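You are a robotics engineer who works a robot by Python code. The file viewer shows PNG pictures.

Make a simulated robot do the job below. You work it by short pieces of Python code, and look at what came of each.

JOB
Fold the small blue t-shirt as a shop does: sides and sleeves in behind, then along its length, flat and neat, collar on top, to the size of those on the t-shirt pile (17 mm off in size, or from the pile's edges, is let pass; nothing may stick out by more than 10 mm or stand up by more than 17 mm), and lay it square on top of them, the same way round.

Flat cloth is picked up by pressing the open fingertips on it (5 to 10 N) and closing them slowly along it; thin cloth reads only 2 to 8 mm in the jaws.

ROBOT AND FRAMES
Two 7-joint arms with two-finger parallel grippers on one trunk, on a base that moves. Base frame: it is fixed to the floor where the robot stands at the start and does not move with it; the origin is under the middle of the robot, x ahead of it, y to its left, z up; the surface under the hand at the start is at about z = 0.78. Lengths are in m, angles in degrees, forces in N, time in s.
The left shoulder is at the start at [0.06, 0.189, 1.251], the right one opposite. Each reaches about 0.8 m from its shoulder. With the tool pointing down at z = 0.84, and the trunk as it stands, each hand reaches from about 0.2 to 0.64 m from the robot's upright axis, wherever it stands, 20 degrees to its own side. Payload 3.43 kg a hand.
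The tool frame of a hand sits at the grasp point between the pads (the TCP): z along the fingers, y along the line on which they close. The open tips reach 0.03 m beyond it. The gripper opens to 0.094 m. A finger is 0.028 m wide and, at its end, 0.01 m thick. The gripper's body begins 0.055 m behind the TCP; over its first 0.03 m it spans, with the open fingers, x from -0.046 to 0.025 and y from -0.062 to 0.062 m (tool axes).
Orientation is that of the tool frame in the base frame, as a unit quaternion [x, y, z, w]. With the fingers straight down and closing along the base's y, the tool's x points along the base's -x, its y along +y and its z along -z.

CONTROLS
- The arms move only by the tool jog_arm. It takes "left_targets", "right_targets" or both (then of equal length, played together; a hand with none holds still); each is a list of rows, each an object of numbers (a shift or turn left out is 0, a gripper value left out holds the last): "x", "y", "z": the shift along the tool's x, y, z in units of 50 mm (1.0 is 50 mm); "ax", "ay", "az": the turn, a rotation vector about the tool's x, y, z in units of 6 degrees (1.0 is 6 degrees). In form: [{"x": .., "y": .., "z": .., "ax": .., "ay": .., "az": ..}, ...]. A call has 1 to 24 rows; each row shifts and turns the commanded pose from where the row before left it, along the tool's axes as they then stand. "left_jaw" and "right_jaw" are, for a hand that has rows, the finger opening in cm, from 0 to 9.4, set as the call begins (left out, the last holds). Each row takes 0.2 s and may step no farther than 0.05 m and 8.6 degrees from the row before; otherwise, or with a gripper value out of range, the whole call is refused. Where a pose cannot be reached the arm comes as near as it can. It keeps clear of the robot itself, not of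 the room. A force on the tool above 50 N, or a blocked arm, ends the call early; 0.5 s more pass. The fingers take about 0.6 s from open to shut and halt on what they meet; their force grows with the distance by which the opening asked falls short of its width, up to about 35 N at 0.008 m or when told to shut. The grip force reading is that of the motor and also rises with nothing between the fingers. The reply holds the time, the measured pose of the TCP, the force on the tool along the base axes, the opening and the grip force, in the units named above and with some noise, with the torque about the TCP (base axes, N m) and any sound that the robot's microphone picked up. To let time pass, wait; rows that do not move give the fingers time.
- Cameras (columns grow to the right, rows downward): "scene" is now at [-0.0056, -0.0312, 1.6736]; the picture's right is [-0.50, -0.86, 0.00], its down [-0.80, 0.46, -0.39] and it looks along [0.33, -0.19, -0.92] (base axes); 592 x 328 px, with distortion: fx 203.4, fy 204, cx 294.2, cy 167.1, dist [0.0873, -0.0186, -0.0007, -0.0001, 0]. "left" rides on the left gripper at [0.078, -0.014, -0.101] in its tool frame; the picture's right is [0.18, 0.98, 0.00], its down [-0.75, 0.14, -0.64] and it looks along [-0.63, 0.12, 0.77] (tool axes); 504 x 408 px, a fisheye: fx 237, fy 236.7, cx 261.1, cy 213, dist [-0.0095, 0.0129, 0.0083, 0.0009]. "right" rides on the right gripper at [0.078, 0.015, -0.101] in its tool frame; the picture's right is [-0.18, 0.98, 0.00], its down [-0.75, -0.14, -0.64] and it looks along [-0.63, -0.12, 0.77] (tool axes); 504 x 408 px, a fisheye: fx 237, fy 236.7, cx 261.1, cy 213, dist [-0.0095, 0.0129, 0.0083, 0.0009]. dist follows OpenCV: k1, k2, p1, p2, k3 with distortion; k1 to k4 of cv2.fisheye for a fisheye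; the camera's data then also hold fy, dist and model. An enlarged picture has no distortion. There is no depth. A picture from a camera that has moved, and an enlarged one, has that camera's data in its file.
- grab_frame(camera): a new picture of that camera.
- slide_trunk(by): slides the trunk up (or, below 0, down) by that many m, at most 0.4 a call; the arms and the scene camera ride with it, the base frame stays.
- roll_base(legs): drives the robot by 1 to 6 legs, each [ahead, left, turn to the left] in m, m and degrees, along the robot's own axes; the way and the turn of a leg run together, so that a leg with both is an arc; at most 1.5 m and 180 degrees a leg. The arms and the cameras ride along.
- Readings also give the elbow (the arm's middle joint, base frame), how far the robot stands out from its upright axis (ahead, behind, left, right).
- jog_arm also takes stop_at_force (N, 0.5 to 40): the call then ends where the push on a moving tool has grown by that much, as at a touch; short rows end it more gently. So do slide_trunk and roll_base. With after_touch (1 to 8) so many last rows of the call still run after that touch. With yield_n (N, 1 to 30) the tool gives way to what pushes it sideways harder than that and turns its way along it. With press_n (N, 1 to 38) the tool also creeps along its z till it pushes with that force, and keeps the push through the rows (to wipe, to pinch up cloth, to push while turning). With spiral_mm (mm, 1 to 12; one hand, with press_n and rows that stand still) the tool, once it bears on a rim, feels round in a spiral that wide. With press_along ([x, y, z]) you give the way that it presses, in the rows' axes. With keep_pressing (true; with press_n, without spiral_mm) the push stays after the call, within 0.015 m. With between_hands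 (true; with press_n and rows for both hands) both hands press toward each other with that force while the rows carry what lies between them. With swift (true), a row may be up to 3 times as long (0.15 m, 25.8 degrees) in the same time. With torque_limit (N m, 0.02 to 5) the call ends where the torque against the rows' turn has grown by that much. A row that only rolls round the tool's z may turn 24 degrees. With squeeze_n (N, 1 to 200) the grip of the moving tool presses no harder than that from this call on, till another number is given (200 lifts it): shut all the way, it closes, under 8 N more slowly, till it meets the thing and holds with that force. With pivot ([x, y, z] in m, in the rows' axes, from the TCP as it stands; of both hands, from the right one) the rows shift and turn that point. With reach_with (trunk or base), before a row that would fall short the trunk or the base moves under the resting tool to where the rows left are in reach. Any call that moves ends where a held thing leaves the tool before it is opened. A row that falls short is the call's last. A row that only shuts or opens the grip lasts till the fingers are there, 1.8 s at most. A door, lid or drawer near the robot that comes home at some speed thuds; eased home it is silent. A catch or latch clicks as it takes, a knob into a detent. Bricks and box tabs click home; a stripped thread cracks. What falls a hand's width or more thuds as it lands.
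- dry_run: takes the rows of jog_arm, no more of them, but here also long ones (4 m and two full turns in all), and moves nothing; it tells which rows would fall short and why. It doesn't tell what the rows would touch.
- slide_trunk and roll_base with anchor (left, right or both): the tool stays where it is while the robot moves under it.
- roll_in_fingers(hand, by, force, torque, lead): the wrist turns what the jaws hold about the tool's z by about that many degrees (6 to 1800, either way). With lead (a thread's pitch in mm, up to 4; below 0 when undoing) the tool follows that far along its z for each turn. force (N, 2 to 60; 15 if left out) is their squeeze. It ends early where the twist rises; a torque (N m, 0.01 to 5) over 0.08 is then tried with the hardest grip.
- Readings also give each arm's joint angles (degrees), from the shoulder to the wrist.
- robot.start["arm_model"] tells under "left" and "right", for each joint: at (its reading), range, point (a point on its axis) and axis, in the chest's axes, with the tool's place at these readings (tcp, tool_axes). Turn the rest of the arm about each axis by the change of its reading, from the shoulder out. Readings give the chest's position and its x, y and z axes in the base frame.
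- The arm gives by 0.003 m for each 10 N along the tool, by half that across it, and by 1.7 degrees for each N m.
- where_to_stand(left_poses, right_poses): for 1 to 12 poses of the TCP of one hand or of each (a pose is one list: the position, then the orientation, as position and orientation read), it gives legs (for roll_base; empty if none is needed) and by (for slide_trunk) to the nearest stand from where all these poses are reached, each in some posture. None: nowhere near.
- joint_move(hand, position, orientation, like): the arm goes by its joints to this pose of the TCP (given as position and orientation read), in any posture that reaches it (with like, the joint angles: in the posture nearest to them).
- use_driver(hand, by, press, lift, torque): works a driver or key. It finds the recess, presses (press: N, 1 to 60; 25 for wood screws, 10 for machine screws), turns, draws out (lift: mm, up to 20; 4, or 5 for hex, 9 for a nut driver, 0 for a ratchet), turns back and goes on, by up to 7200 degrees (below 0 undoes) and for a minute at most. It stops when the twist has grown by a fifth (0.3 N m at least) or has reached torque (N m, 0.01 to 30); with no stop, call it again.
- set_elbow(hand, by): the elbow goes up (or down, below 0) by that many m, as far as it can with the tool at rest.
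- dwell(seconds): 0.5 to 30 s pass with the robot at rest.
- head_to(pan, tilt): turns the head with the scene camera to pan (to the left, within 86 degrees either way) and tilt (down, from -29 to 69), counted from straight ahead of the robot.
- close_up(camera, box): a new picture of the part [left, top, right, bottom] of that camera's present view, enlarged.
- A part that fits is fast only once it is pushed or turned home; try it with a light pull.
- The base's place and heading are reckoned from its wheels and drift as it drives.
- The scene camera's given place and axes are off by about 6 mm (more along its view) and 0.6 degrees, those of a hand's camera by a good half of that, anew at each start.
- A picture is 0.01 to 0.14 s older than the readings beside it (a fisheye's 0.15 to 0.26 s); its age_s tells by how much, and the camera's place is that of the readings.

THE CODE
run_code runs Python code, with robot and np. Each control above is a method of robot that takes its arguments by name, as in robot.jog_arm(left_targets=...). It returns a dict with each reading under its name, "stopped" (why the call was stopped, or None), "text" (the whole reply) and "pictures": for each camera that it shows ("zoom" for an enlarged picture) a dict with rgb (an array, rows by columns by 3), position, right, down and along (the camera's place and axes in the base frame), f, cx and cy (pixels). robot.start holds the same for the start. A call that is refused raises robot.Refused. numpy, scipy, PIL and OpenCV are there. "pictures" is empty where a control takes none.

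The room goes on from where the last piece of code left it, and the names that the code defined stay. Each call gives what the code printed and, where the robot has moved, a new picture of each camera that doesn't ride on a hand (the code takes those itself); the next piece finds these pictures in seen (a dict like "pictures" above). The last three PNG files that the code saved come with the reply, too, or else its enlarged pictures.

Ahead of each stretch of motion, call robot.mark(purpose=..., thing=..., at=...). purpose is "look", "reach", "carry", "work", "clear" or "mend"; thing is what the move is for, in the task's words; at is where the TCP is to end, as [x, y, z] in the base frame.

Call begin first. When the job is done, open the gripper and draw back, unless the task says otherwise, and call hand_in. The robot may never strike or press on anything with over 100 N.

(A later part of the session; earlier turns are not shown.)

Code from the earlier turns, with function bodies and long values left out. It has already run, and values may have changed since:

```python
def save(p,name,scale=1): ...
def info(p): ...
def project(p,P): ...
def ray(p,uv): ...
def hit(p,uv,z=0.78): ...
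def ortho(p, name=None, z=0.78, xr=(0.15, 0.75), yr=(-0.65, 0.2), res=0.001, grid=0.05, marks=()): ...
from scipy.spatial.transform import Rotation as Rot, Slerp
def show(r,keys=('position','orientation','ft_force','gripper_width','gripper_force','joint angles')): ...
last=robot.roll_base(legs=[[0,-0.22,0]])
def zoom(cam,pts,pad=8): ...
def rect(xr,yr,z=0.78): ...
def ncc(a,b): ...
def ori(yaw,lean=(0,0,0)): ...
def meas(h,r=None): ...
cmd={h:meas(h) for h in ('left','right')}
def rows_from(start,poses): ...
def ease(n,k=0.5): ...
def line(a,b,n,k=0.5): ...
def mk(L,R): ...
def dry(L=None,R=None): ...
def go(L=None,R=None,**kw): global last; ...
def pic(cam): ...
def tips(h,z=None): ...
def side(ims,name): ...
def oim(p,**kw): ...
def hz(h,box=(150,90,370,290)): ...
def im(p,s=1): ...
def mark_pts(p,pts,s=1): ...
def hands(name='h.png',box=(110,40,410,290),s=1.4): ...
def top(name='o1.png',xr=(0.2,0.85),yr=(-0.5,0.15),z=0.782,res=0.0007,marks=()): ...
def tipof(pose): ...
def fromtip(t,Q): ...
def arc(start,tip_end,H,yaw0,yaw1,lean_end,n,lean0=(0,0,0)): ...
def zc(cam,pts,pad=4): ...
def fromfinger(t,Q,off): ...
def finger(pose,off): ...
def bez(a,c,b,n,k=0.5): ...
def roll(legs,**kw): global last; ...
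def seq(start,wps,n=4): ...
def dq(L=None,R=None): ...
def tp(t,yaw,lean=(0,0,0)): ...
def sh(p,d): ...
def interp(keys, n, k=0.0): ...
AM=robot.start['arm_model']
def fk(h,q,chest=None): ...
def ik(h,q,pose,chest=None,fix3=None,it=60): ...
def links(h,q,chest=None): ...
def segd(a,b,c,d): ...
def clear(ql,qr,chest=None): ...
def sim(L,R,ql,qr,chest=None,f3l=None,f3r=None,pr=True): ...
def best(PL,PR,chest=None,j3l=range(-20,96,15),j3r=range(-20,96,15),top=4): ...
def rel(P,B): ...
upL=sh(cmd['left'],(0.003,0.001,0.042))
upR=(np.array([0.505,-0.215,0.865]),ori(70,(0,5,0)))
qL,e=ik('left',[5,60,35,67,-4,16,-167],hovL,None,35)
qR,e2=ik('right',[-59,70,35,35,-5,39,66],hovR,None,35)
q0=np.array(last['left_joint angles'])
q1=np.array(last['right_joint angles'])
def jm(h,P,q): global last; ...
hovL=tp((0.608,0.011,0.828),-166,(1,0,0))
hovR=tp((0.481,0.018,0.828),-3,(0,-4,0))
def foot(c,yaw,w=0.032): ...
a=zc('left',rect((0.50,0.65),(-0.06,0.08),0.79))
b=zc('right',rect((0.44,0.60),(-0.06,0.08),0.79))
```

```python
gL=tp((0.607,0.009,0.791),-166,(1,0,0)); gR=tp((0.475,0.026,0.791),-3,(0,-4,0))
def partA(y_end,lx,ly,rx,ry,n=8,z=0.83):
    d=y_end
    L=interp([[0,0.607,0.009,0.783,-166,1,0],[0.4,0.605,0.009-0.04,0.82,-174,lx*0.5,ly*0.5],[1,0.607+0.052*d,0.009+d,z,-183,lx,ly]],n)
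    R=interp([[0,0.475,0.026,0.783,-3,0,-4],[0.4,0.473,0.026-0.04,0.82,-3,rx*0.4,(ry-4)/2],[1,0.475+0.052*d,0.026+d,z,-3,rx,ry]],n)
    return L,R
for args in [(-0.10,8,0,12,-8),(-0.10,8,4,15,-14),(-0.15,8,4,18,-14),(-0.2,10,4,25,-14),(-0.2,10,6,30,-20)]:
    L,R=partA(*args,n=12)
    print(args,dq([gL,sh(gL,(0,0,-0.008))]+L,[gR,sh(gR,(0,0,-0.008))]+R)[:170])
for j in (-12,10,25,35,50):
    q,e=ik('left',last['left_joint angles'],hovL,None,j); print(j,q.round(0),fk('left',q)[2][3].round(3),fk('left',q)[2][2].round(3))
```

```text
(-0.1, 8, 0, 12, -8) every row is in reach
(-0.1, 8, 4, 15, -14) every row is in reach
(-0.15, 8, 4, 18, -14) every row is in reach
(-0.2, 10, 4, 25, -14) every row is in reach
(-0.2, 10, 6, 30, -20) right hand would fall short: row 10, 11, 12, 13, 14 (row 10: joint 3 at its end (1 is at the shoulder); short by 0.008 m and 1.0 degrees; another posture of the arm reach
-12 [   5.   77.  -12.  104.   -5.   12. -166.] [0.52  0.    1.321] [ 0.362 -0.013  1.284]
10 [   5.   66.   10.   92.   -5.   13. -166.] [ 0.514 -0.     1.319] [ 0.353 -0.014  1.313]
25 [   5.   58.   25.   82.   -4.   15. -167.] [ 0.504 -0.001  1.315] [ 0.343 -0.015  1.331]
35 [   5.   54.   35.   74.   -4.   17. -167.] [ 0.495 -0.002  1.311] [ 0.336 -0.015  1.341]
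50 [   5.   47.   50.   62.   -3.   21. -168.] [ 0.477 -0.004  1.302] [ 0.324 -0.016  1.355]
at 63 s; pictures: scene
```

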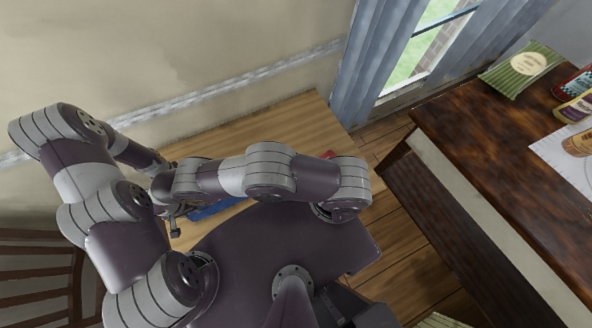

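```python
def full(shift,lxe,lye,rxe,rye):
    ye=-0.365+shift
    L=[gL]+interp([[0,0.607,0.009,0.783,-166,1,0],[0.15,0.605,0.009-0.04,0.82,-174,4,2],[0.5,0.601,0.009-0.11,0.83,-183,8,4],[1,0.607+0.052*ye,0.009+ye,0.805,-183,lxe,lye]],11)
    R=[gR]+interp([[0,0.475,0.026,0.783,-3,0,-4],[0.15,0.473,0.026-0.04,0.82,-3,5,-8],[0.5,0.469,0.026-0.11,0.83,-3,15,-12],[1,0.475+0.052*ye,0.026+ye,0.805,-3,rxe,rye]],11)
    x1=0.607+0.052*ye; x2=0.475+0.052*ye
    L+=interp([[0,x1,0.009+ye,0.805,-183,lxe,lye],[0.5,x1,ye-0.005,0.805,-183,0,2],[1,x1,ye-0.06,0.80,-183,-3,2]],7)
    R+=interp([[0,x2,0.026+ye,0.805,-3,rxe,rye],[0.5,x2,0.017+ye-0.005,0.805,-3,0,-6],[1,x2,0.017+ye-0.06,0.80,-3,-3,-6]],7)
    L+=interp([[0,x1,ye-0.06,0.80,-183,-3,2],[0.5,x1,ye-0.02,0.82,-183,0,0],[1,x1,ye,0.79,-183,0,0]],4)
    R+=interp([[0,x2,ye-0.043,0.80,-3,-3,-6],[0.5,x2,ye-0.003,0.82,-3,0,-3],[1,x2,0.017+ye,0.79,-3,0,-3]],4)
    return L,R
for args in [(0.15,20,3,30,-12),(0.15,30,3,35,-12),(0.15,12,3,20,-12),(0.10,20,3,30,-12),(0.0,5,0,20,-12)]:
    print(args,dq(*full(*args))[:330],'\n')
```

```text
(0.15, 20, 3, 30, -12) left hand would fall short: row 21 (row 21: the arm would meet the other arm; short by 0.01 m and 1.0 degrees; the last pose is in reach with the trunk moved by -0.15 m; with reach_with the robot looks for a place from which the rows are in reach) 

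(0.15, 30, 3, 35, -12) left hand would fall short: row 12, 21 (row 12: joint 6 at its end (1 is at the shoulder); short by 0.005 m and 1.0 degrees; the last pose is in reach with the trunk moved by -0.15 m; with reach_with the robot looks for a place from which the rows are in reach) 

(0.15, 12, 3, 20, -12) left hand would fall short: row 21 (row 21: the arm would meet the other arm; short by 0.01 m and 1.0 degrees; the last pose is in reach with the trunk moved by -0.15 m; with reach_with the robot looks for a place from which the rows are in reach) 

(0.1, 20, 3, 30, -12) right hand would fall short: row 21 (row 21: the arm would meet the other arm; short by 0.013 m and 1.0 degrees; another posture of the arm reaches the last pose; with reach_with the robot looks for a place from which the rows are in reach) 

(0.0, 5, 0, 20, -12) every row is in reach
at 63 s; pictures: scene
```

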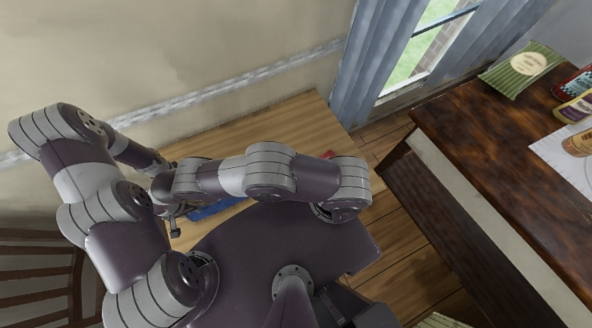

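```python
go(line(cmd['left'],gL,5,0.8),line(cmd['right'],gR,5,0.8),left_jaw=3.3,right_jaw=3.3)
go([cmd['left']]*6,[cmd['right']]*6,press_n=6)
print(last['left_ft_force'],last['right_ft_force'])
side([im(hz('left',(130,70,370,260)),1.4),im(hz('right',(170,70,410,260)),1.4)],'h0.png')
```

```text
clock: 64.4
stopped: None clock 64.4 base [0.1472, -0.2175, -0.2] chest [0.1503, -0.2154, 1.2466]
left position=[0.6071, 0.0084, 0.82] orientation=[0.992, 0.123, 0.0, -0.009] ft_force=[-0.5, -0.3, 0.1] gripper_width=0.0696 gripper_force=0.1 joint angles=[4.6, 82.2, -11.2, 99.1, -6.0, 9.8, -164.6]
right position=[0.4729, 0.0264, 0.8201] orientation=[0.027, 0.999, 0.0, 0.035] ft_force=[0.0, -0.8, 0.0] gripper_width=0.0331 gripper_force=0.1 joint angles=[-60.0, 75.6, 29.9, 34.5, -5.7, 38.1, 67.5]
clock: 67.3
stopped: None clock 67.3 base [0.1472, -0.2175, -0.2] chest [0.1491, -0.216, 1.2468]
left position=[0.6063, 0.0082, 0.8124] orientation=[0.993, 0.12, 0.002, -0.007] ft_force=[-0.3, -0.3, 5.0] gripper_width=0.0319 gripper_force=0.1 joint angles=[4.7, 83.4, -10.8, 98.0, -5.4, 9.2, -165.6]
right position=[0.4738, 0.0267, 0.8131] orientation=[0.027, 0.999, 0.0, 0.034] ft_force=[-0.7, -0.1, 5.0] gripper_width=0.0331 gripper_force=0.1 joint angles=[-59.9, 78.0, 28.6, 33.0, -5.6, 38.7, 67.3]
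[-0.3, -0.3, 5.0] [-0.7, -0.1, 5.0]
at 67 s; pictures: scene, h0.png
```

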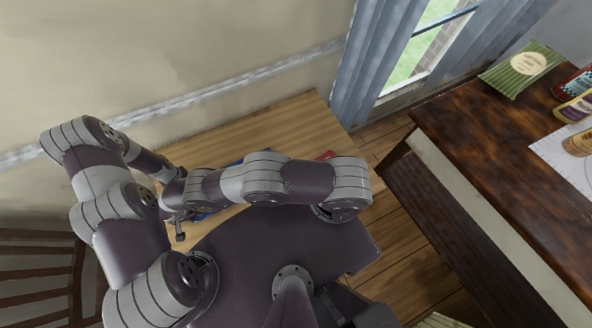

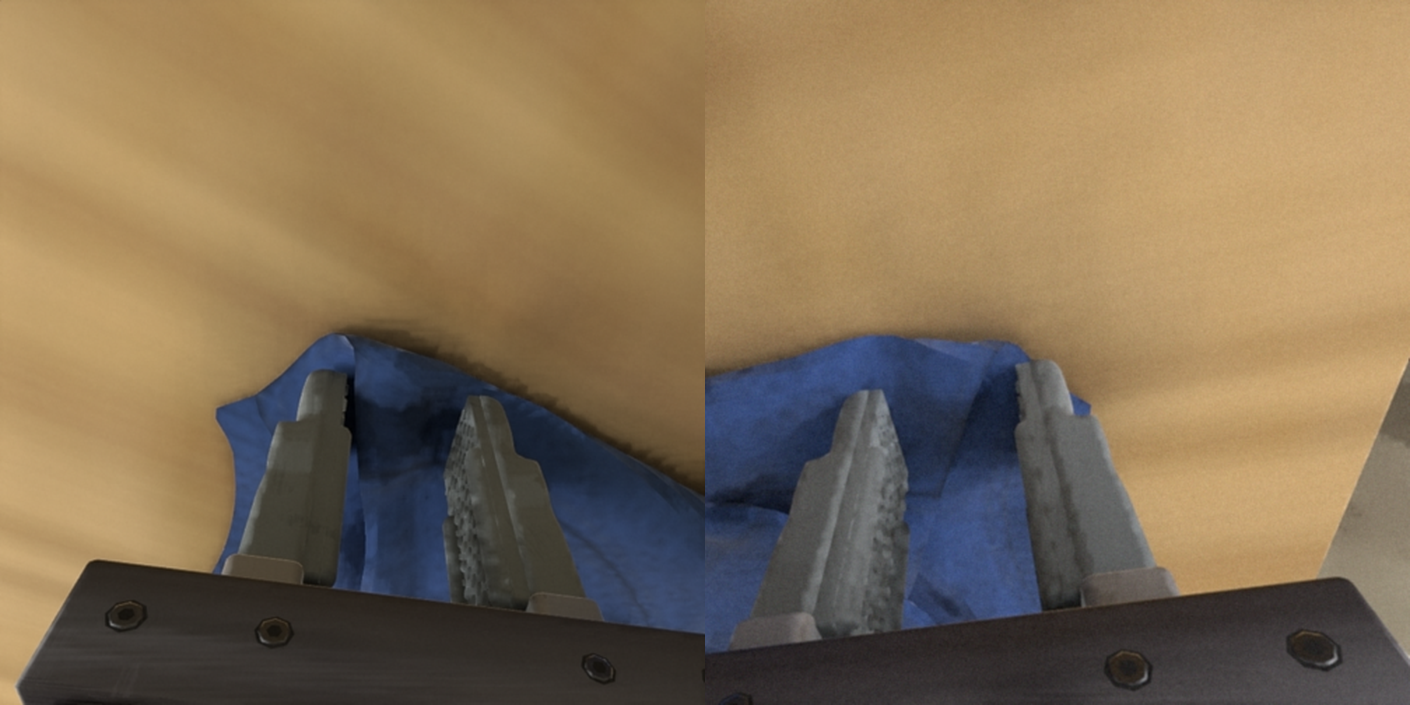

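```python
robot.mark(purpose='work',thing='pinch the shoulders of the blue t-shirt',at=[0.607,0.009,0.812])
go([cmd['left']]*8,[cmd['right']]*8,press_n=9,left_jaw=0,right_jaw=0,squeeze_n=7)
side([im(hz('left',(160,90,340,240)),1.4),im(hz('right',(200,90,380,240)),1.4)],'h0.png')
side([im(pic('left'),1.4),im(pic('right'),1.4)],'h.png')
```

```text
clock: 71.2
stopped: None clock 71.2 base [0.1472, -0.2175, -0.2] chest [0.1486, -0.2163, 1.2467]
left position=[0.607, 0.0078, 0.8123] orientation=[0.993, 0.122, 0.002, -0.007] ft_force=[-0.2, -0.7, 7.7] gripper_width=0.0087 gripper_force=5.1 joint angles=[4.7, 83.5, -10.7, 97.5, -5.1, 9.5, -165.7]
right position=[0.4742, 0.0269, 0.8128] orientation=[0.026, 0.999, 0.001, 0.034] ft_force=[-1.3, -1.1, 9.0] gripper_width=0.0049 gripper_force=5.9 joint angles=[-59.8, 78.3, 28.3, 32.8, -5.5, 38.8, 67.0]
at 71 s; pictures: scene, h0.png, h.png
```

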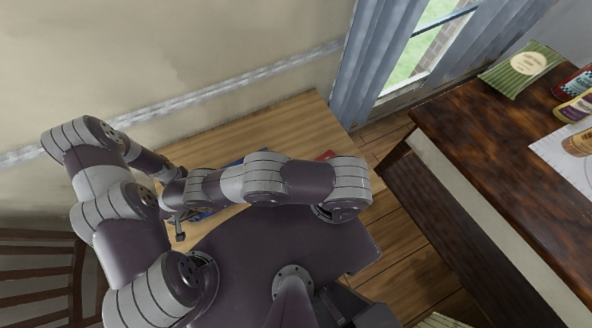

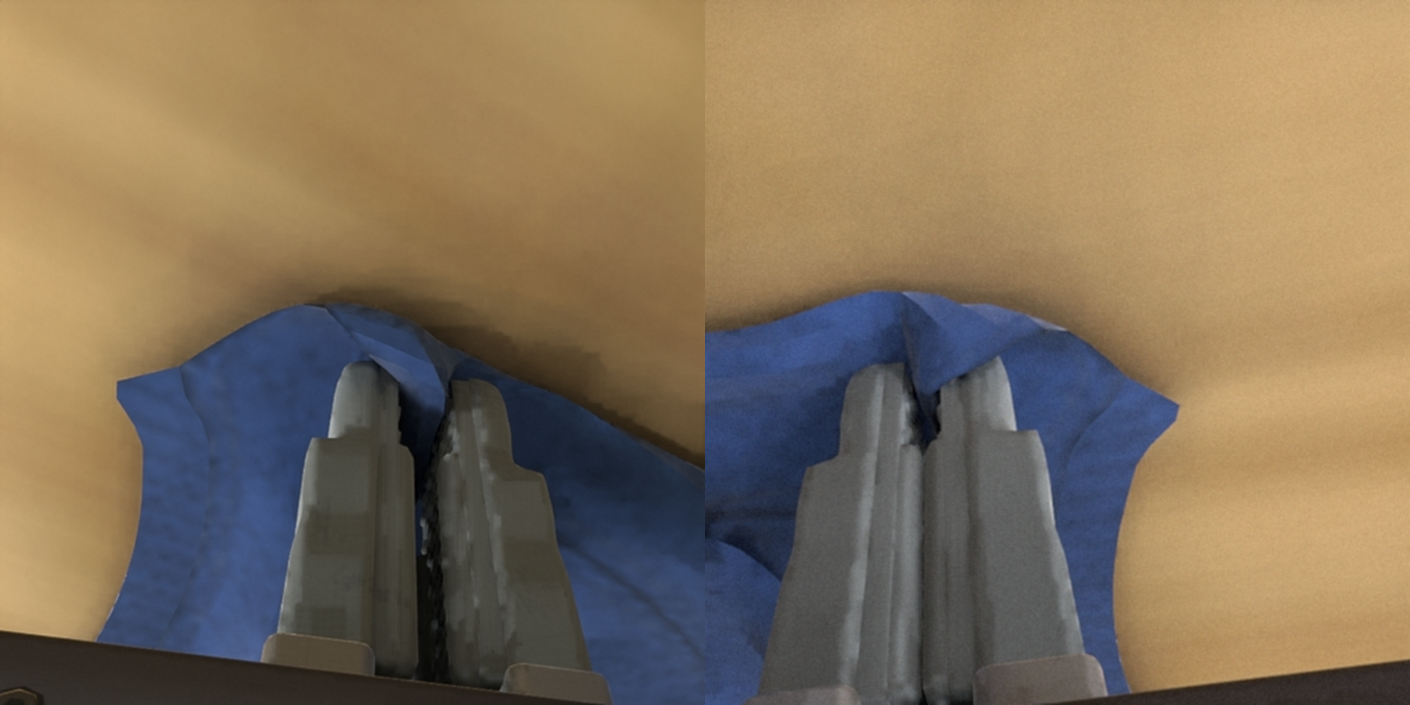

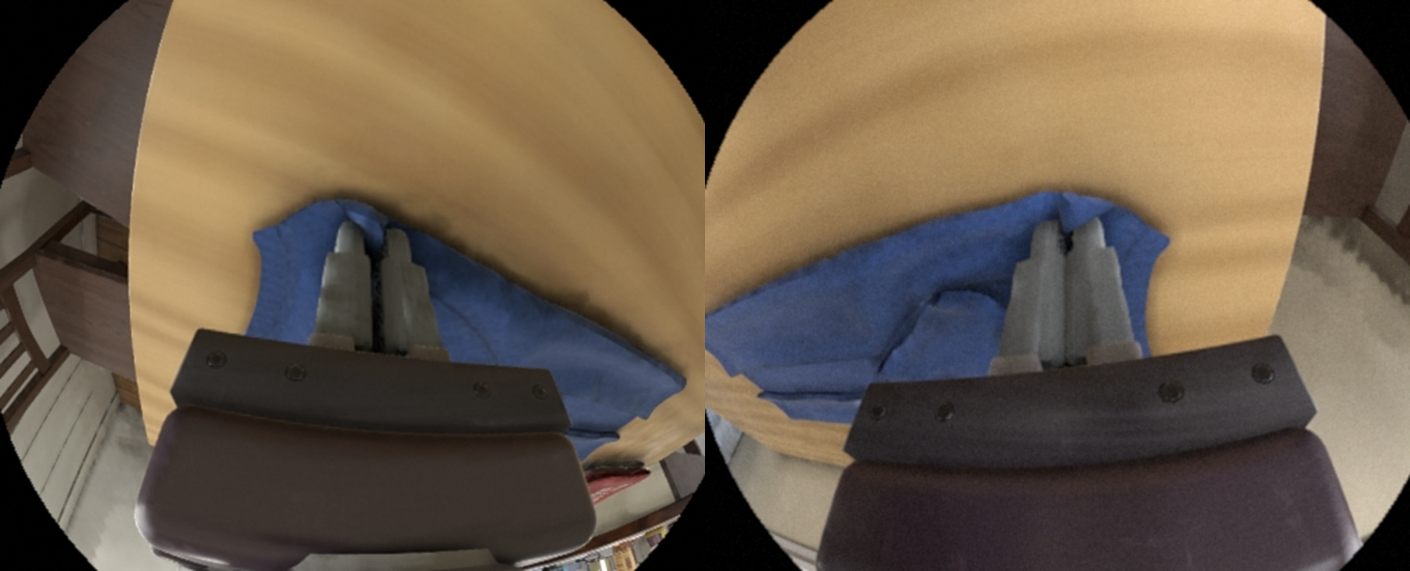

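```python
a2=zc('left',rect((0.52,0.65),(-0.06,0.08),0.79)); b2=zc('right',rect((0.44,0.58),(-0.06,0.08),0.79))
kw=dict(z=0.784,xr=(0.43,0.67),yr=(-0.08,0.09),res=0.0005,grid=0.02)
side([oim(a,**kw),oim(a2,**kw),oim(b,**kw),oim(b2,**kw)],'o.png')
side([im(hz('left',(215,120,285,190)),1.4),im(hz('right',(255,120,325,190)),1.4)],'h0.png')
```

```text
at 71 s; pictures: o.png, h0.png
```

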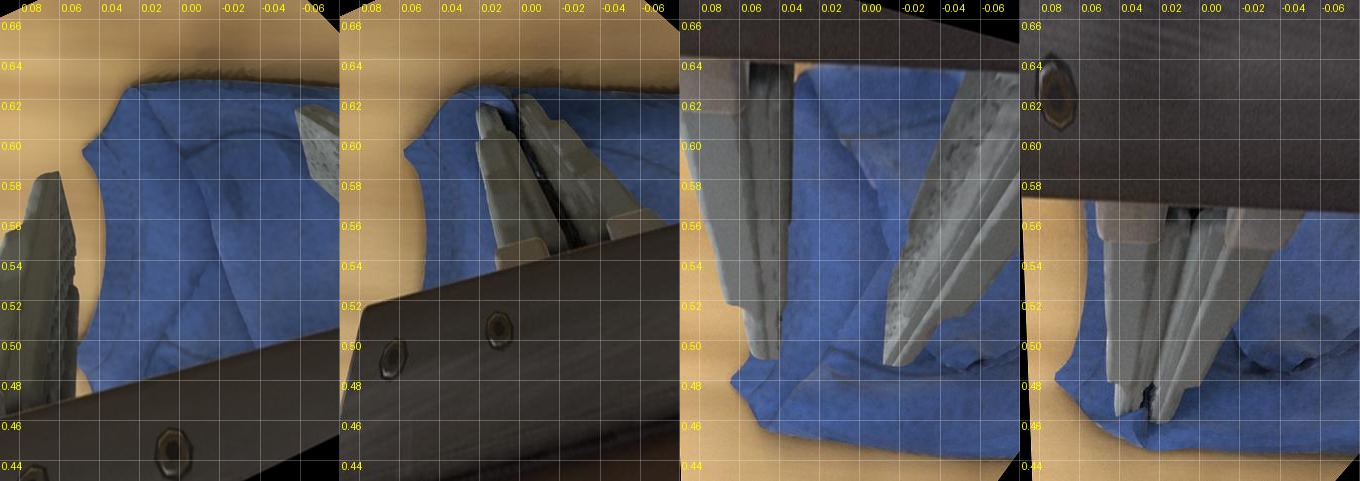

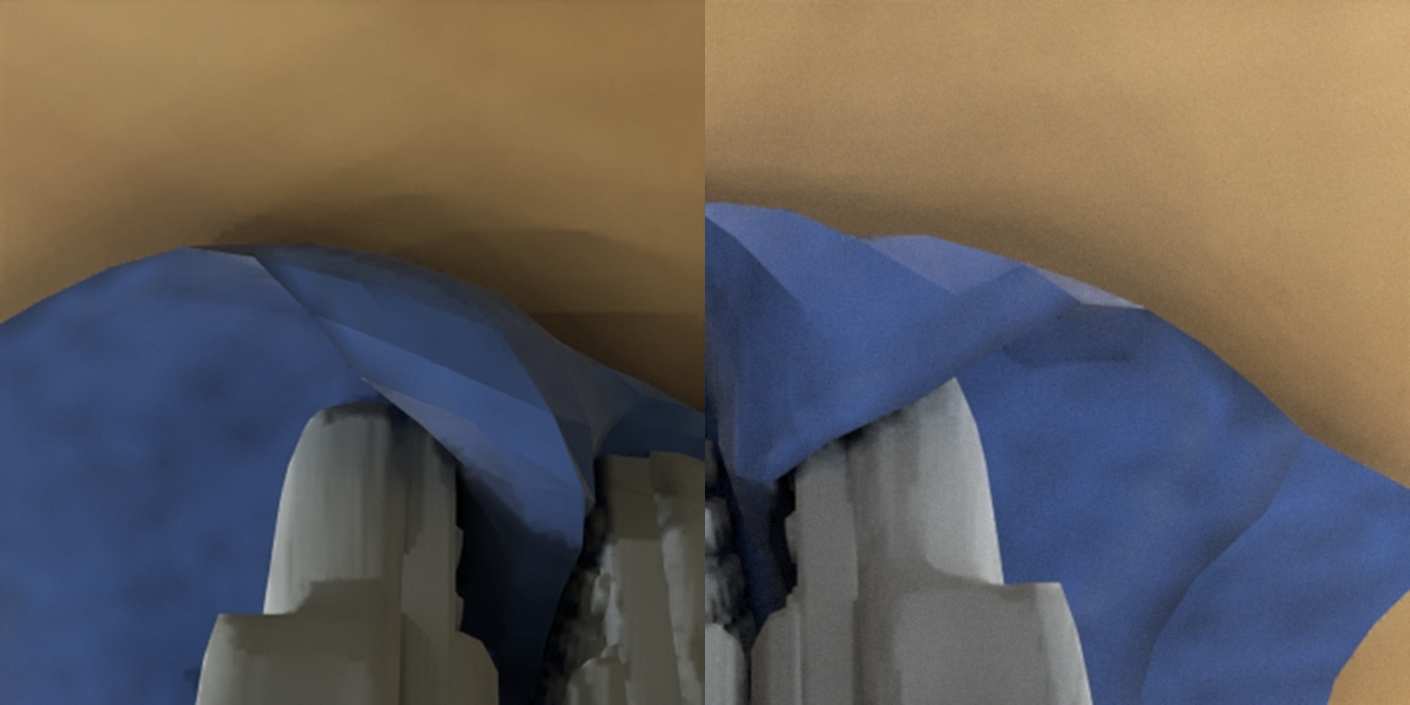

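```python
t0L=tipof(cmd['left']); t0R=tipof(cmd['right']); print(t0L,t0R)
L=interp([[0,*t0L,-166,1,0],[0.45,t0L[0]+0.006,t0L[1]-0.008,0.808,-170,2,1],[1,t0L[0]+0.010,t0L[1]-0.032,0.835,-177,5,2]],8,0.5)
R=interp([[0,*t0R,-3,0,-4],[0.45,t0R[0]-0.007,t0R[1]-0.007,0.808,-3,1,-5],[1,t0R[0]-0.013,t0R[1]-0.031,0.835,-3,5,-7]],8,0.5)
t=dq(L,R); print(t)
if 'every row' in t:
    robot.mark(purpose='work',thing='fold the blue t-shirt along its length',at=[0.595,-0.34,0.835])
    go(L,R,left_jaw=0,right_jaw=0,squeeze_n=20)
    side([im(hz('left',(120,70,440,300)),1.4),im(hz('right',(90,70,410,300)),1.4)],'h0.png')
    z9=zoom('scene',rect((0.42,0.66),(-0.2,0.1)),pad=0); save(z9,'s.png',1.5)
```

```text
[0.60706785 0.00823127 0.78230318] [0.47623986 0.0269069  0.78286943]
every row is in reach
clock: 73.1
stopped: stopped in row 5 (left hand): the arm was blocked (arm near the other arm); the commanded pose is now the measured one clock 73.1 base [0.1472, -0.2175, -0.2] chest [0.1507, -0.2147, 1.2466]
left position=[0.612, 0.0035, 0.8289] orientation=[0.995, 0.097, -0.008, -0.018] ft_force=[-1.0, -0.2, -0.2] gripper_width=0.0032 gripper_force=22.2 joint angles=[3.2, 80.9, -10.8, 98.3, -9.7, 12.6, -162.7]
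right position=[0.4696, 0.0219, 0.8282] orientation=[0.028, 0.999, 0.007, 0.042] ft_force=[0.8, -0.4, 0.0] gripper_width=0.0026 gripper_force=21.3 joint angles=[-60.3, 70.6, 33.6, 38.1, -7.0, 34.8, 69.1]
at 73 s; pictures: scene, h0.png, s.png
```

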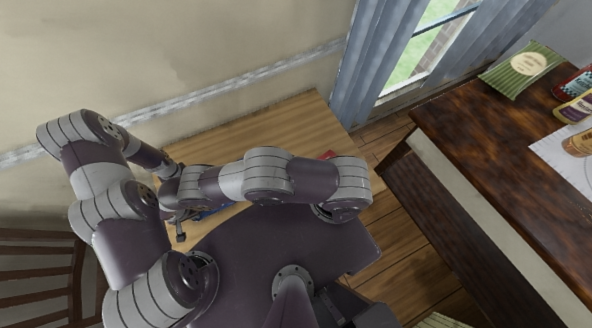

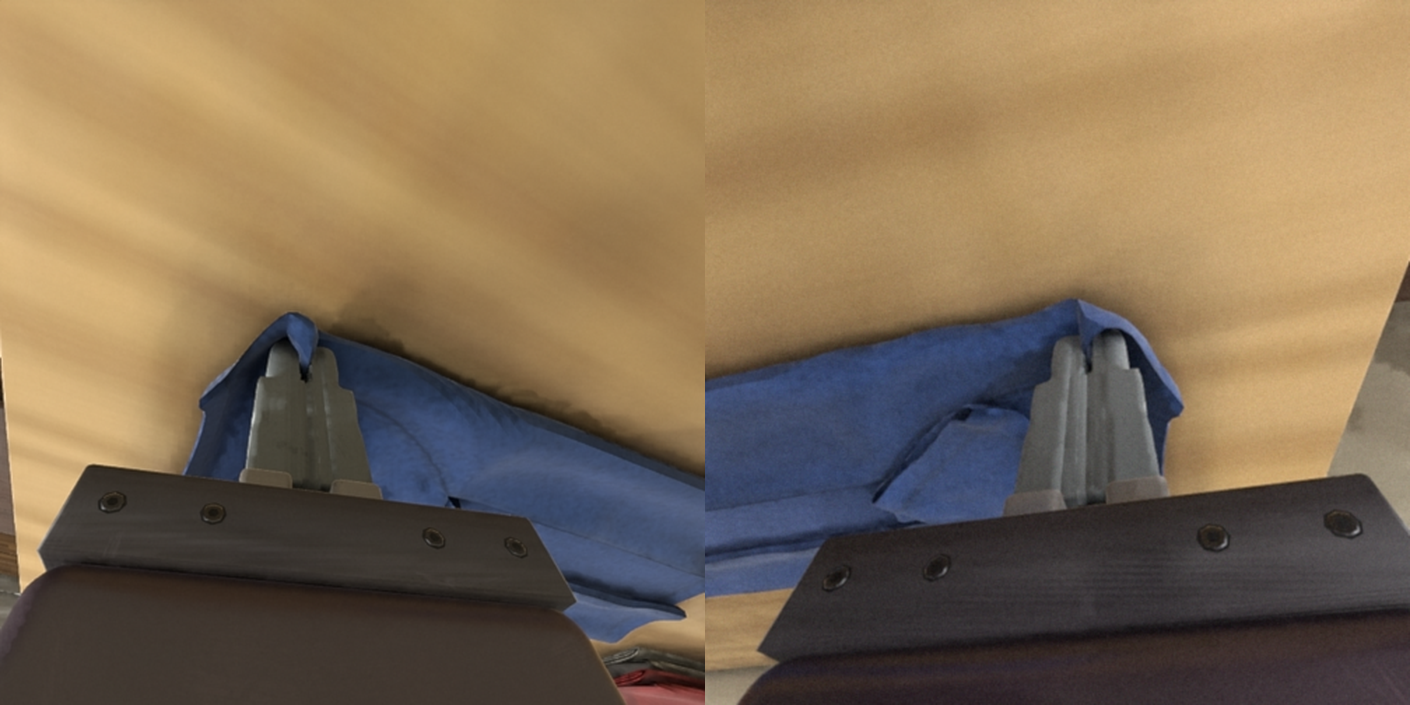

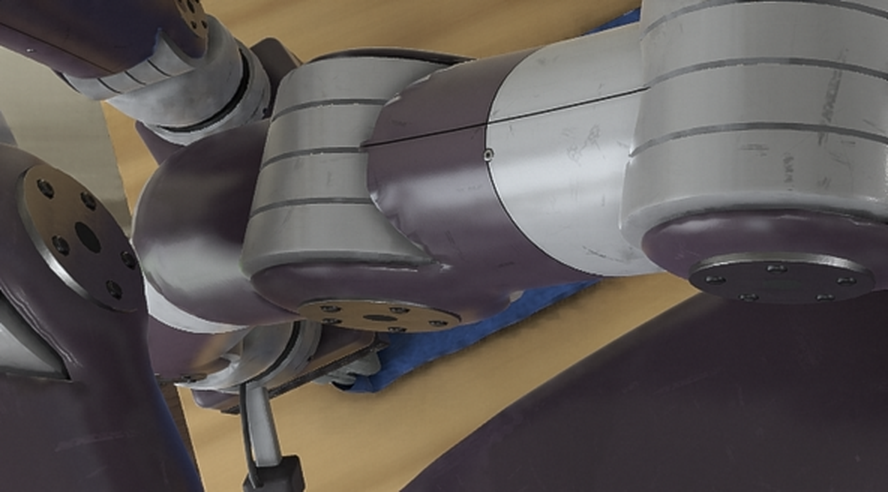

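```python
print(last['text'])
ql=np.array(last['left_joint angles']); qr=np.array(last['right_joint angles'])
A=links('left',ql); B=links('right',qr)
print(sorted((round(float(segd(a[0],a[1],b[0],b[1])-a[2]-b[2]),3),i,j) for i,a in A.items() for j,b in B.items())[:6])
PL=fk('left',ql)[:2]; PR=fk('right',qr)[:2]
for jl in (-11,10,25,35,45):
    a,_=ik('left',ql,PL,None,jl); out=[]
    for jr in (34,45,50):
        b,e=ik('right',qr,PR,None,jr); out.append((jr,round(e,3),int(b[5]),round(float(fk('right',b)[2][3][2]-fk('right',qr)[2][3][2]),3),float(clear(a,b)[0])))
    print(jl,'elbow dz',round(float(fk('left',a)[2][3][2]-fk('left',ql)[2][3][2]),4),out)
```

```text
clock: 73.1
left_position: [0.612, 0.0035, 0.8289]
left_orientation: [0.995, 0.097, -0.008, -0.018]
left_ft_force: [-1.0, -0.2, -0.2]
left_ft_torque: [0.02, 0.08, 0.02]
left_gripper_width: 0.0032
left_gripper_force: 22.2
left_joint angles: [3.2, 80.9, -10.8, 98.3, -9.7, 12.6, -162.7]
left_elbow: [0.5251, -0.0101, 1.2941]
right_position: [0.4696, 0.0219, 0.8282]
right_orientation: [0.028, 0.999, 0.007, 0.042]
right_ft_force: [0.8, -0.4, 0.0]
right_ft_torque: [0.05, -0.1, -0.02]
right_gripper_width: 0.0026
right_gripper_force: 21.3
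right_joint angles: [-60.3, 70.6, 33.6, 38.1, -7.0, 34.8, 69.1]
right_elbow: [0.354, -0.15, 1.2269]
left joints allow a turn about the tool's z of: [10.0, -330.0]
right joints allow a turn about the tool's z of: [100.0, -70.0]
trunk travel left (down, up): [-0.819, 0.171]
robot x, y, heading: [0.1472, -0.2175, -0.2]
stands out: [0.56, 0.26, 0.29, 0.28]
chest position: [0.1507, -0.2147, 1.2466]
chest axes: [[1.0, -0.0001, -0.0022], [0.0001, 1.0, -0.002], [0.0022, 0.002, 1.0]]
head pan, tilt: [-30.2, 67.2]
stops so far: 1
stopped in row 5 (left hand): the arm was blocked (arm near the other arm); the commanded pose is now the measured one
[(-0.008, 'j3', 'fore0'), (-0.003, 'j3', 'j4'), (0.003, 'j3', 'fore'), (0.005, 'j3', 'up2'), (0.013, 'up1', 'fore0'), (0.018, 'up1', 'j4')]
-11 elbow dz 0.0006 [(34, np.float64(0.0), 34, -0.001, -0.006), (45, np.float64(0.0), 34, -0.027, 0.025), (50, np.float64(0.0), 34, -0.038, 0.038)]
10 elbow dz -0.0586 [(34, np.float64(0.0), 34, -0.001, -0.052), (45, np.float64(0.0), 34, -0.027, -0.043), (50, np.float64(0.0), 34, -0.038, -0.011)]
25 elbow dz -0.0983 [(34, np.float64(0.0), 34, -0.001, -0.049), (45, np.float64(0.0), 34, -0.027, -0.055), (50, np.float64(0.0), 34, -0.038, -0.029)]
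35 elbow dz -0.122 [(34, np.float64(0.0), 34, -0.001, -0.06), (45, np.float64(0.0), 34, -0.027, -0.057), (50, np.float64(0.0), 34, -0.038, -0.035)]
45 elbow dz -0.1427 [(34, np.float64(0.0), 34, -0.001, -0.077), (45, np.float64(0.0), 34, -0.027, -0.042), (50, np.float64(0.0), 34, -0.038, -0.021)]
at 73 s; pictures: none, as the robot has not moved
```

```python
_ik=ik
def ik(h,q,pose,chest=None,fix3=None,it=60):
    q=np.array(q,float)
    if fix3 is not None: q[2]=fix3
    return _ik(h,q,pose,chest,fix3,it)
for jl in (-11,10,25,35,45):
    a,_=ik('left',ql,PL,None,jl); out=[]
    for jr in (34,42,48):
        b,e=ik('right',qr,PR,None,jr); out.append((jr,round(float(e),3),int(b[5]),round(float(fk('right',b)[2][3][2]-fk('right',qr)[2][3][2]),3),float(clear(a,b)[0])))
    print(jl,'elbow dz',round(float(fk('left',a)[2][3][2]-fk('left',ql)[2][3][2]),4),out)
```

```text
-11 elbow dz 0.0 [(34, 0.0, 34, -0.0, -0.007), (42, 0.0, 38, -0.012, 0.003), (48, 0.0, 41, -0.023, 0.013)]
10 elbow dz -0.0021 [(34, 0.0, 34, -0.0, 0.01), (42, 0.0, 38, -0.012, 0.025), (48, 0.0, 41, -0.023, 0.037)]
25 elbow dz -0.0061 [(34, 0.0, 34, -0.0, 0.02), (42, 0.0, 38, -0.012, 0.035), (48, 0.0, 41, -0.023, 0.05)]
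35 elbow dz -0.0104 [(34, 0.0, 34, -0.0, 0.027), (42, 0.0, 38, -0.012, 0.042), (48, 0.0, 41, -0.023, 0.051)]
45 elbow dz -0.0162 [(34, 0.0, 34, -0.0, 0.034), (42, 0.0, 38, -0.012, 0.049), (48, 0.0, 41, -0.023, 0.051)]
at 73 s; pictures: none, as the robot has not moved
```

```python
robot.mark(purpose='mend',thing='room between the arms, for folding the blue t-shirt',at=[0.612,0.0035,0.829])
last=robot.set_elbow(hand='left',by=-0.013); show(last)
def cl(): return clear(last['left_joint angles'],last['right_joint angles'])
print(cl())
if cl()[0]<0.04:
    last=robot.set_elbow(hand='right',by=-0.015); show(last); print(cl())
```

```text
stopped: None clock 74.3 base [0.1472, -0.2175, -0.2] chest [0.1502, -0.2149, 1.2466]
left position=[0.6116, 0.003, 0.8291] orientation=[0.995, 0.096, -0.008, -0.018] ft_force=[-1.2, -0.2, -0.3] gripper_width=0.0032 gripper_force=21.3 joint angles=[3.2, 80.9, -10.8, 98.3, -9.7, 12.6, -162.6]
right position=[0.4685, 0.0215, 0.8284] orientation=[0.028, 0.999, 0.007, 0.042] ft_force=[1.0, -0.2, -0.2] gripper_width=0.0026 gripper_force=21.5 joint angles=[-60.3, 70.6, 33.7, 38.1, -7.0, 34.7, 69.2]
(np.float64(-0.007), 'j3', 'fore0')
stopped: None clock 75.1 base [0.1472, -0.2175, -0.2] chest [0.1501, -0.215, 1.2464]
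left position=[0.6115, 0.0026, 0.8291] orientation=[0.995, 0.096, -0.008, -0.019] ft_force=[-1.1, -0.2, -0.3] gripper_width=0.0032 gripper_force=21.2 joint angles=[3.2, 81.0, -10.9, 98.4, -9.8, 12.6, -162.6]
right position=[0.4683, 0.0212, 0.8283] orientation=[0.028, 0.999, 0.007, 0.042] ft_force=[1.1, -0.5, 0.0] gripper_width=0.0026 gripper_force=21.2 joint angles=[-60.3, 68.7, 42.5, 27.7, -6.5, 38.3, 68.5]
(np.float64(0.004), 'j3', 'fore0')
at 75 s; pictures: scene
```

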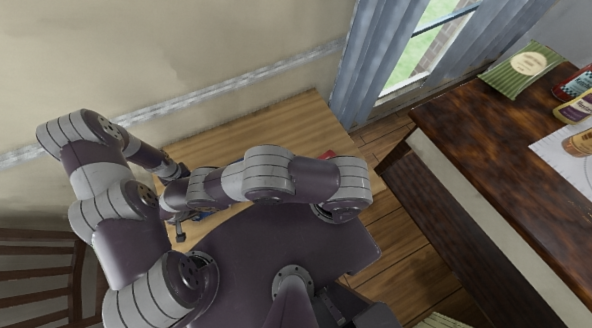

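```python
last=robot.set_elbow(hand='left',by=-0.018); print(last['text'].split('head pan')[-1]); show(last); print(cl())
```

```text
, tilt: [-30.2, 67.2]
stops so far: 1
stopped: None clock 76.3 base [0.1472, -0.2175, -0.2] chest [0.1502, -0.2149, 1.2463]
left position=[0.6116, 0.0026, 0.8293] orientation=[0.995, 0.096, -0.007, -0.019] ft_force=[-1.2, -0.2, -0.2] gripper_width=0.0032 gripper_force=21.6 joint angles=[3.2, 80.9, -10.9, 98.4, -9.8, 12.6, -162.6]
right position=[0.4684, 0.0213, 0.8284] orientation=[0.028, 0.999, 0.007, 0.042] ft_force=[1.4, -0.5, 0.2] gripper_width=0.0026 gripper_force=20.8 joint angles=[-60.3, 68.7, 42.5, 27.8, -6.5, 38.2, 68.5]
(np.float64(0.004), 'j3', 'fore0')
at 76 s; pictures: scene
```

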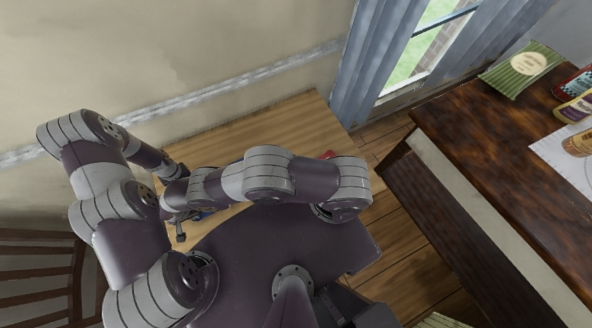

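```python
for h in cmd: cmd[h]=meas(h)
ql=np.array(last['left_joint angles']); qr=np.array(last['right_joint angles'])
# check the model's motion against the last lift
a=np.array([-59.8,78.3,28.3,32.8,-5.5,38.8,67.0]); P0=fk('right',a)[:2]; P1=fk('right',[-60.3,70.6,33.6,38.1,-7.0,34.8,69.1])[:2]
for P in line(P0,P1,5,0): a,_=ik('right',a,P)
print(a.round(1))
tL=tipof(cmd['left']); tR=tipof(cmd['right']); print(tL,tR)
def pA(d,lx,ly,rx,ry,n=10,z=0.83):
    L=interp([[0,*tL,-169,2.1,1],[0.3,tL[0]-0.001,tL[1]-0.025,z-0.004,-176,3+lx*0.2,ly*0.4+0.6],[1,tL[0]+0.052*d,tL[1]+d,z,-183,lx,ly]],n,0.3)
    R=interp([[0,*tR,-3,0.8,-4.8],[0.3,tR[0]-0.001,tR[1]-0.025,z-0.004,-3,rx*0.45,-4.8+(ry+4.8)*0.5],[1,tR[0]+0.052*d,tR[1]+d,z,-3,rx,ry]],n,0.3)
    return L,R
for args in [(-0.11,6,2,15,-10),(-0.11,6,4,25,-15),(-0.11,6,6,32,-15),(-0.11,6,6,35,-5)]:
    L,R=pA(*args); a,b=ql,qr; cs=[]
    for x,y in zip(L,R):
        a,_=ik('left',a,x); b,_=ik('right',b,y); cs.append(float(clear(a,b)[0]))
    print(args,cs,a.round(0),b.round(0),dq(L,R)[:100])
```

```text
[-60.3  70.6  33.8  37.9  -7.   34.9  69.1]
[0.61107248 0.00369436 0.79932461] [0.47092773 0.02164881 0.79850871]
(-0.11, 6, 2, 15, -10) [-0.002, -0.007, -0.009, -0.007, -0.005, -0.002, 0.002, 0.008, 0.018, 0.028] [ -15.   78.  -12.   99.  -16.   19. -153.] [-50.  25.  92.  39.  21.   6.  32.] every row is in reach
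(-0.11, 6, 4, 25, -15) [-0.002, -0.005, -0.004, 0.0, 0.006, 0.012, 0.018, 0.024, 0.03, 0.035] [ -14.   79.  -13.   97.  -13.   23. -157.] [-48.  29.  83.  58. -17. -19.  69.] every row is in reach
(-0.11, 6, 6, 32, -15) [-0.002, -0.003, 0.0, 0.008, 0.037, 0.036, 0.048, 0.054, 0.059, 0.061] [ -14.   80.  -13.   95.  -10.   26. -160.] [ -44.   26.   95.   48.  150.   25. -102.] right hand would fall short: row 6 (row 6: joint 3 at its end (1 is at the shoulder); short by 0.005
(-0.11, 6, 6, 35, -5) [-0.0, 0.001, 0.009, 0.026, 0.049, 0.059, 0.065, 0.065, 0.066, 0.066] [ -14.   80.  -13.   95.  -10.   26. -160.] [-37.  28.  95.  41. 112.  26. -68.] every row is in reach
at 76 s; pictures: scene
```

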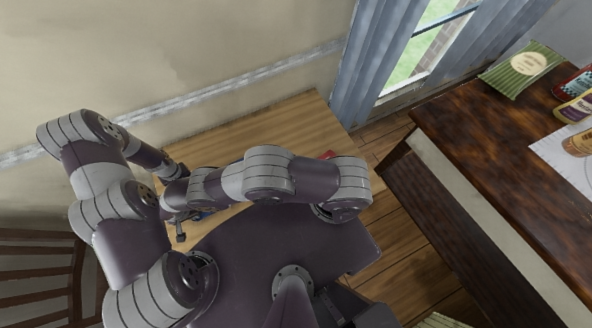

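```python
ch=np.array(last['chest position'])
def simp(L,R,a,b,chest=None):
    cs=[];es=0
    for x,y in zip(L,R):
        a,e1=ik('left',a,x,chest); b,e2=ik('right',b,y,chest); cs.append(float(clear(a,b,chest)[0])); es=max(es,e1,e2)
    return a,b,cs,round(float(es),4)
yeL=-0.345; 
def pC(y0,z0,lx,ly,rx,ry,lxm,lym,rxm,rym,n=14):
    d=yeL-tL[1]
    f=lambda t,dd:(t[0]+0.052*dd,t[1]+dd)
    L=interp([[0,*f(tL,y0),z0,-169,2.1,1],[0.4,*f(tL,y0+(d-y0)*0.45),z0,-181,lxm,lym],[1,*f(tL,d),0.806,-185,lx,ly]],n,0.3)
    R=interp([[0,*f(tR,y0),z0,-3,0.8,-4.8],[0.4,*f(tR,y0+(d-y0)*0.45),z0,-3,rxm,rym],[1,*f(tR,d),0.806,-3,rx,ry]],n,0.3)
    return L,R
for dz in (0.032,):
  for sft in (-0.13,-0.16):
    c2=ch+[0.052*sft,sft,dz]
    for j3 in (42.5,50):
        b0,e=ik('right',qr,fk('right',qr)[:2],None,j3)
        for args in [(22,2,30,-10,5,4,8,-8),(22,2,30,-10,5,4,25,-12),(20,4,30,-5,4,6,0,-5)]:
            L,R=pC(sft,0.799+dz,*args); a,b,cs,es=simp(L,R,ql,b0,c2)
            print(sft,j3,args,cs,es,a.round(0),b.round(0))
```

```text
-0.13 42.5 (22, 2, 30, -10, 5, 4, 8, -8) [-0.001, -0.004, -0.006, -0.005, -0.003, 0.002, 0.009, 0.034, 0.035, 0.039, 0.029, 0.02, 0.015, 0.013] 0.0414 [ -35.   99.  -17.   67.  -23.   48. -132.] [ -23.   36.   95.   48.  130.   31. -104.]
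-0.13 42.5 (22, 2, 30, -10, 5, 4, 25, -12) [0.001, 0.005, 0.014, 0.049, 0.051, 0.056, 0.054, 0.052, 0.051, 0.053, 0.042, 0.031, 0.021, 0.013] 0.0001 [ -35.   99.  -17.   67.  -23.   48. -132.] [ -23.   37.   94.   48.  130.   31. -104.]
-0.13 42.5 (20, 4, 30, -5, 4, 6, 0, -5) [-0.001, -0.005, -0.009, -0.011, -0.012, -0.011, -0.007, 0.0, 0.008, 0.035, 0.022, 0.017, 0.017, 0.021] 0.0043 [ -34.   99.  -17.   66.  -20.   48. -136.] [-21.  37.  95.  44. 113.  28. -87.]
-0.13 50 (22, 2, 30, -10, 5, 4, 8, -8) [0.012, 0.01, 0.009, 0.009, 0.012, 0.017, 0.023, 0.034, 0.035, 0.039, 0.029, 0.02, 0.015, 0.013] 0.0414 [ -35.   99.  -17.   67.  -23.   48. -132.] [ -23.   36.   95.   48.  130.   31. -104.]
-0.13 50 (22, 2, 30, -10, 5, 4, 25, -12) [0.014, 0.018, 0.027, 0.051, 0.051, 0.056, 0.054, 0.052, 0.051, 0.053, 0.042, 0.031, 0.021, 0.013] 0.0001 [ -35.   99.  -17.   67.  -23.   48. -132.] [ -23.   37.   94.   48.  130.   31. -104.]
-0.13 50 (20, 4, 30, -5, 4, 6, 0, -5) [0.012, 0.008, 0.005, 0.003, 0.002, 0.002, 0.006, 0.012, 0.023, 0.035, 0.022, 0.017, 0.017, 0.021] 0.0043 [ -34.   99.  -17.   66.  -20.   48. -136.] [-21.  37.  95.  44. 113.  28. -87.]
-0.16 42.5 (22, 2, 30, -10, 5, 4, 8, -8) [-0.001, -0.004, -0.005, -0.006, -0.004, -0.0, 0.004, 0.027, 0.034, 0.039, 0.039, 0.032, 0.024, 0.019] 0.0175 [ -32.   97.  -15.   72.  -26.   43. -132.] [-29.  37.  95.  44. 132.  29. -99.]
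-0.16 42.5 (22, 2, 30, -10, 5, 4, 25, -12) [0.001, 0.005, 0.013, 0.046, 0.047, 0.05, 0.055, 0.052, 0.05, 0.049, 0.049, 0.041, 0.029, 0.018] 0.0388 [ -32.   97.  -15.   72.  -26.   43. -132.] [ -29.   37.   94.   44.  133.   29. -100.]
-0.16 42.5 (20, 4, 30, -5, 4, 6, 0, -5) [-0.001, -0.005, -0.008, -0.011, -0.012, -0.012, -0.01, -0.004, 0.003, 0.031, 0.036, 0.029, 0.025, 0.025] 0.0026 [ -30.   97.  -16.   72.  -22.   43. -136.] [-27.  38.  95.  40. 114.  26. -82.]
-0.16 50 (22, 2, 30, -10, 5, 4, 8, -8) [0.012, 0.01, 0.009, 0.009, 0.011, 0.015, 0.02, 0.03, 0.034, 0.039, 0.039, 0.032, 0.024, 0.019] 0.0175 [ -32.   97.  -15.   72.  -26.   43. -132.] [-29.  37.  95.  44. 132.  29. -99.]
-0.16 50 (22, 2, 30, -10, 5, 4, 25, -12) [0.014, 0.018, 0.027, 0.049, 0.048, 0.05, 0.054, 0.052, 0.05, 0.049, 0.049, 0.041, 0.029, 0.018] 0.0327 [ -32.   97.  -15.   72.  -26.   43. -132.] [ -29.   37.   94.   44.  133.   29. -100.]
-0.16 50 (20, 4, 30, -5, 4, 6, 0, -5) [0.012, 0.009, 0.005, 0.003, 0.002, 0.001, 0.003, 0.009, 0.018, 0.035, 0.036, 0.029, 0.025, 0.025] 0.0026 [ -30.   97.  -16.   72.  -22.   43. -136.] [-27.  38.  95.  40. 114.  26. -82.]
at 76 s; pictures: none, as the robot has not moved
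```

```python
def ik(h,q,pose,chest=None,fix3=None,it=60):
    q=np.array(q,float); rg=np.array(AM[h]['range'],float)
    if fix3 is not None: q[2]=fix3
    for _ in range(it):
        p,Q,pts,axs=fk(h,q,chest)
        e=np.r_[pose[0]-p,0.3*(pose[1]*Q.inv()).as_rotvec()]
        if np.linalg.norm(e)<1e-4: break
        J=np.vstack([np.cross(axs,p-pts).T,0.3*axs.T])
        if fix3 is not None: J[:,2]=0
        for _2 in range(3):
            d=np.degrees(J.T@np.linalg.solve(J@J.T+1e-4*np.eye(6),e))
            bad=((q>=rg[:,1]-1e-6)&(d>0))|((q<=rg[:,0]+1e-6)&(d<0))
            if not bad.any(): break
            J[:,bad]=0
        q=np.clip(q+np.clip(d,-10,10),rg[:,0],rg[:,1])
    return q,np.linalg.norm(e)
C0=np.array([0,0,1.25])
def relB(P,B):
    Rz=Rot.from_euler('z',-B[2],degrees=True); dz=B[3] if len(B)>3 else 1.2463
    return (Rz.apply(P[0]-np.array([B[0],B[1],dz]))+C0,Rz*P[1])
def simB(L,R,Bs,a,b,tag=''):
    if np.ndim(Bs)==1: Bs=[Bs]*len(L)
    cs=[];es=0;w=(9,)
    for x,y,B in zip(L,R,Bs):
        a,e1=ik('left',a,relB(x,B),C0); b,e2=ik('right',b,relB(y,B),C0); c=clear(a,b,C0); w=min(w,c); cs.append(int(1000*c[0])); es=max(es,e1,e2)
    print(tag,cs,w[1:],'err',round(float(es),4),a.round(0),b.round(0)); return a,b
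B0=np.array([ch[0],ch[1],0,ch[2]])
def pA(d,lx,ly,rx,ry,n=10,z=0.828):
    L=interp([[0,*tL,-169,2.1,1],[0.3,tL[0]-0.001,tL[1]-0.028,z-0.004,-176,3+lx*0.2,ly*0.4+0.6],[1,tL[0]+0.052*d,tL[1]+d,z,-183,lx,ly]],n,0.3)
    R=interp([[0,*tR,-3,0.8,-4.8],[0.3,tR[0]-0.001,tR[1]-0.028,z-0.004,-3,rx*0.45,-4.8+(ry+4.8)*0.5],[1,tR[0]+0.052*d,tR[1]+d,z,-3,rx,ry]],n,0.3)
    return L,R
def mv(t,d,z): return (t[0]+0.052*d,t[1]+d,z)
for j3 in (42.5,51):
  b0,e=ik('right',qr,fk('right',qr)[:2],None,j3); print('j3',j3,b0.round(0),fk('right',b0)[2][3][2]-fk('right',qr)[2][3][2])
  for B1 in ([0.12,-0.31,-25,ch[2]],):
    dA=-0.17; L,R=pA(dA,7,4,10,-3); a,b=simB(L,R,B0,ql,b0,'A')
    a,b=simB([L[-1]]*8,[R[-1]]*8,[B0+(np.array(B1)-B0)*s for s in ease(8,0)],a,b,'turn')
    d=-0.35
    L=interp([[0,*mv(tL,dA,0.828),-183,7,4],[1,*mv(tL,d,0.806),-185,30,0]],8); R=interp([[0,*mv(tR,dA,0.828),-3,10,-3],[1,*mv(tR,d,0.806),-3,30,-3]],8)
    a,b=simB(L,R,B1,a,b,'C')
    L=interp([[0,*mv(tL,d,0.806),-185,30,0],[0.5,*mv(tL,d-0.01,0.806),-183,3,0],[1,*mv(tL,d-0.07,0.80),-183,-5,0]],8); R=interp([[0,*mv(tR,d,0.806),-3,30,-3],[0.5,*mv(tR,d-0.01,0.806),-3,3,-3],[1,*mv(tR,d-0.07,0.80),-3,-5,-3]],8)
    a,b=simB(L,R,B1,a,b,'stroke')
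```

```text
j3 42.5 [-60.  69.  42.  28.  -6.  38.  68.] 0.0
A [-1, -6, -8, -8, -6, -1, 6, 15, 26, 34] ('j3', 'fore0') err 0.0 [ -22.   81.  -14.   92.  -11.   27. -151.] [-42.  23.  88.  48.  27.  12.  19.]
turn [27, 19, 13, 9, 7, 8, 12, 18] ('j3', 'fore0') err 0.0 [  20.   73.   -8.  110.  -36.   11. -142.] [-67.  59.  50.  30.  11.  32.  36.]
C [18, 21, 28, 37, 48, 54, 53, 52] ('j3', 'fore0') err 0.0001 [ -17.   90.  -13.   81.  -31.   47. -117.] [-35.  41.  95.  14.  58.  35. -37.]
stroke [52, 47, 32, 24, 22, 22, 26, 28] ('j3', 'fore0') err 0.0001 [ -10.   73.    6.   88.   22.   11. -170.] [-45.  43.  67.  51. -18.  19.  40.]
j3 51 [-60.  68.  51.  15.  -6.  43.  68.] -0.01765266531276133
A [13, 9, 7, 7, 9, 13, 19, 27, 35, 40] ('j3', 'fore0') err 0.0 [ -22.   81.  -14.   92.  -11.   27. -151.] [-42.  21.  95.  41.  22.  15.  24.]
turn [32, 25, 20, 17, 16, 18, 21, 27] ('j3', 'fore0') err 0.0 [  20.   73.   -8.  110.  -36.   11. -142.] [-67.  59.  56.  21.  10.  35.  37.]
C [28, 31, 36, 45, 54, 54, 53, 52] ('j3', 'fore0') err 0.0001 [ -17.   90.  -13.   81.  -31.   47. -117.] [-35.  41.  95.  15.  58.  35. -37.]
stroke [52, 47, 32, 23, 21, 21, 25, 28] ('j3', 'j4') err 0.0001 [ -10.   73.    6.   88.   22.   11. -170.] [-45.  43.  67.  52. -18.  19.  40.]
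at 76 s; pictures: none, as the robot has not moved
```

```python
last=robot.set_elbow(hand='right',by=-0.02); show(last); print(cl())
for h in cmd: cmd[h]=meas(h)
dA=-0.17; L,R=pA(dA,7,4,10,-3,n=14)
a,b=simB(L,R,B0,np.array(last['left_joint angles']),np.array(last['right_joint angles']),'A')
t=dq(L,R); print(t)
if 'every row' in t and cl()[0]>0.012:
    robot.mark(purpose='work',thing='fold the blue t-shirt along its length',at=[0.595,-0.34,0.835])
    go(L,R); print(cl())
    side([im(pic('left'),1.4),im(pic('right'),1.4)],'h.png')
    z9=top(xr=(0.35,0.75),res=0.0006)
```

```text
stopped: None clock 77.2 base [0.1472, -0.2175, -0.2] chest [0.1504, -0.2152, 1.2451]
left position=[0.6117, 0.0027, 0.8293] orientation=[0.995, 0.096, -0.007, -0.018] ft_force=[-1.5, -0.1, -0.3] gripper_width=0.0032 gripper_force=21.7 joint angles=[3.2, 80.8, -11.0, 98.6, -9.7, 12.6, -162.7]
right position=[0.4684, 0.0212, 0.8288] orientation=[0.028, 0.999, 0.007, 0.043] ft_force=[1.4, -0.1, 0.1] gripper_width=0.0026 gripper_force=21.1 joint angles=[-60.3, 67.9, 50.2, 16.7, -6.0, 42.3, 67.8]
(np.float64(0.015), 'j3', 'fore0')
A [13, 9, 6, 5, 4, 5, 7, 9, 13, 18, 23, 30, 36, 40] ('j3', 'fore0') err 0.0001 [ -22.   81.  -14.   92.  -11.   27. -151.] [-42.  21.  95.  41.  22.  15.  24.]
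every row is in reach
clock: 80.4
stopped: None clock 80.4 base [0.1472, -0.2175, -0.2] chest [0.1498, -0.2174, 1.2471]
left position=[0.6034, -0.1714, 0.8565] orientation=[0.997, -0.026, -0.034, -0.062] ft_force=[-1.9, 0.0, -0.4] gripper_width=0.0032 gripper_force=21.7 joint angles=[-22.5, 79.5, -11.3, 92.0, -11.7, 26.4, -149.6]
right position=[0.4607, -0.1546, 0.8565] orientation=[0.026, 0.995, 0.089, 0.025] ft_force=[1.3, 0.2, 0.6] gripper_width=0.0026 gripper_force=21.7 joint angles=[-41.9, 23.4, 89.0, 47.4, 26.3, 12.1, 19.6]
(np.float64(0.035), 'up2', 'fore0')
at 80 s; pictures: scene, h.png, o1.png
```

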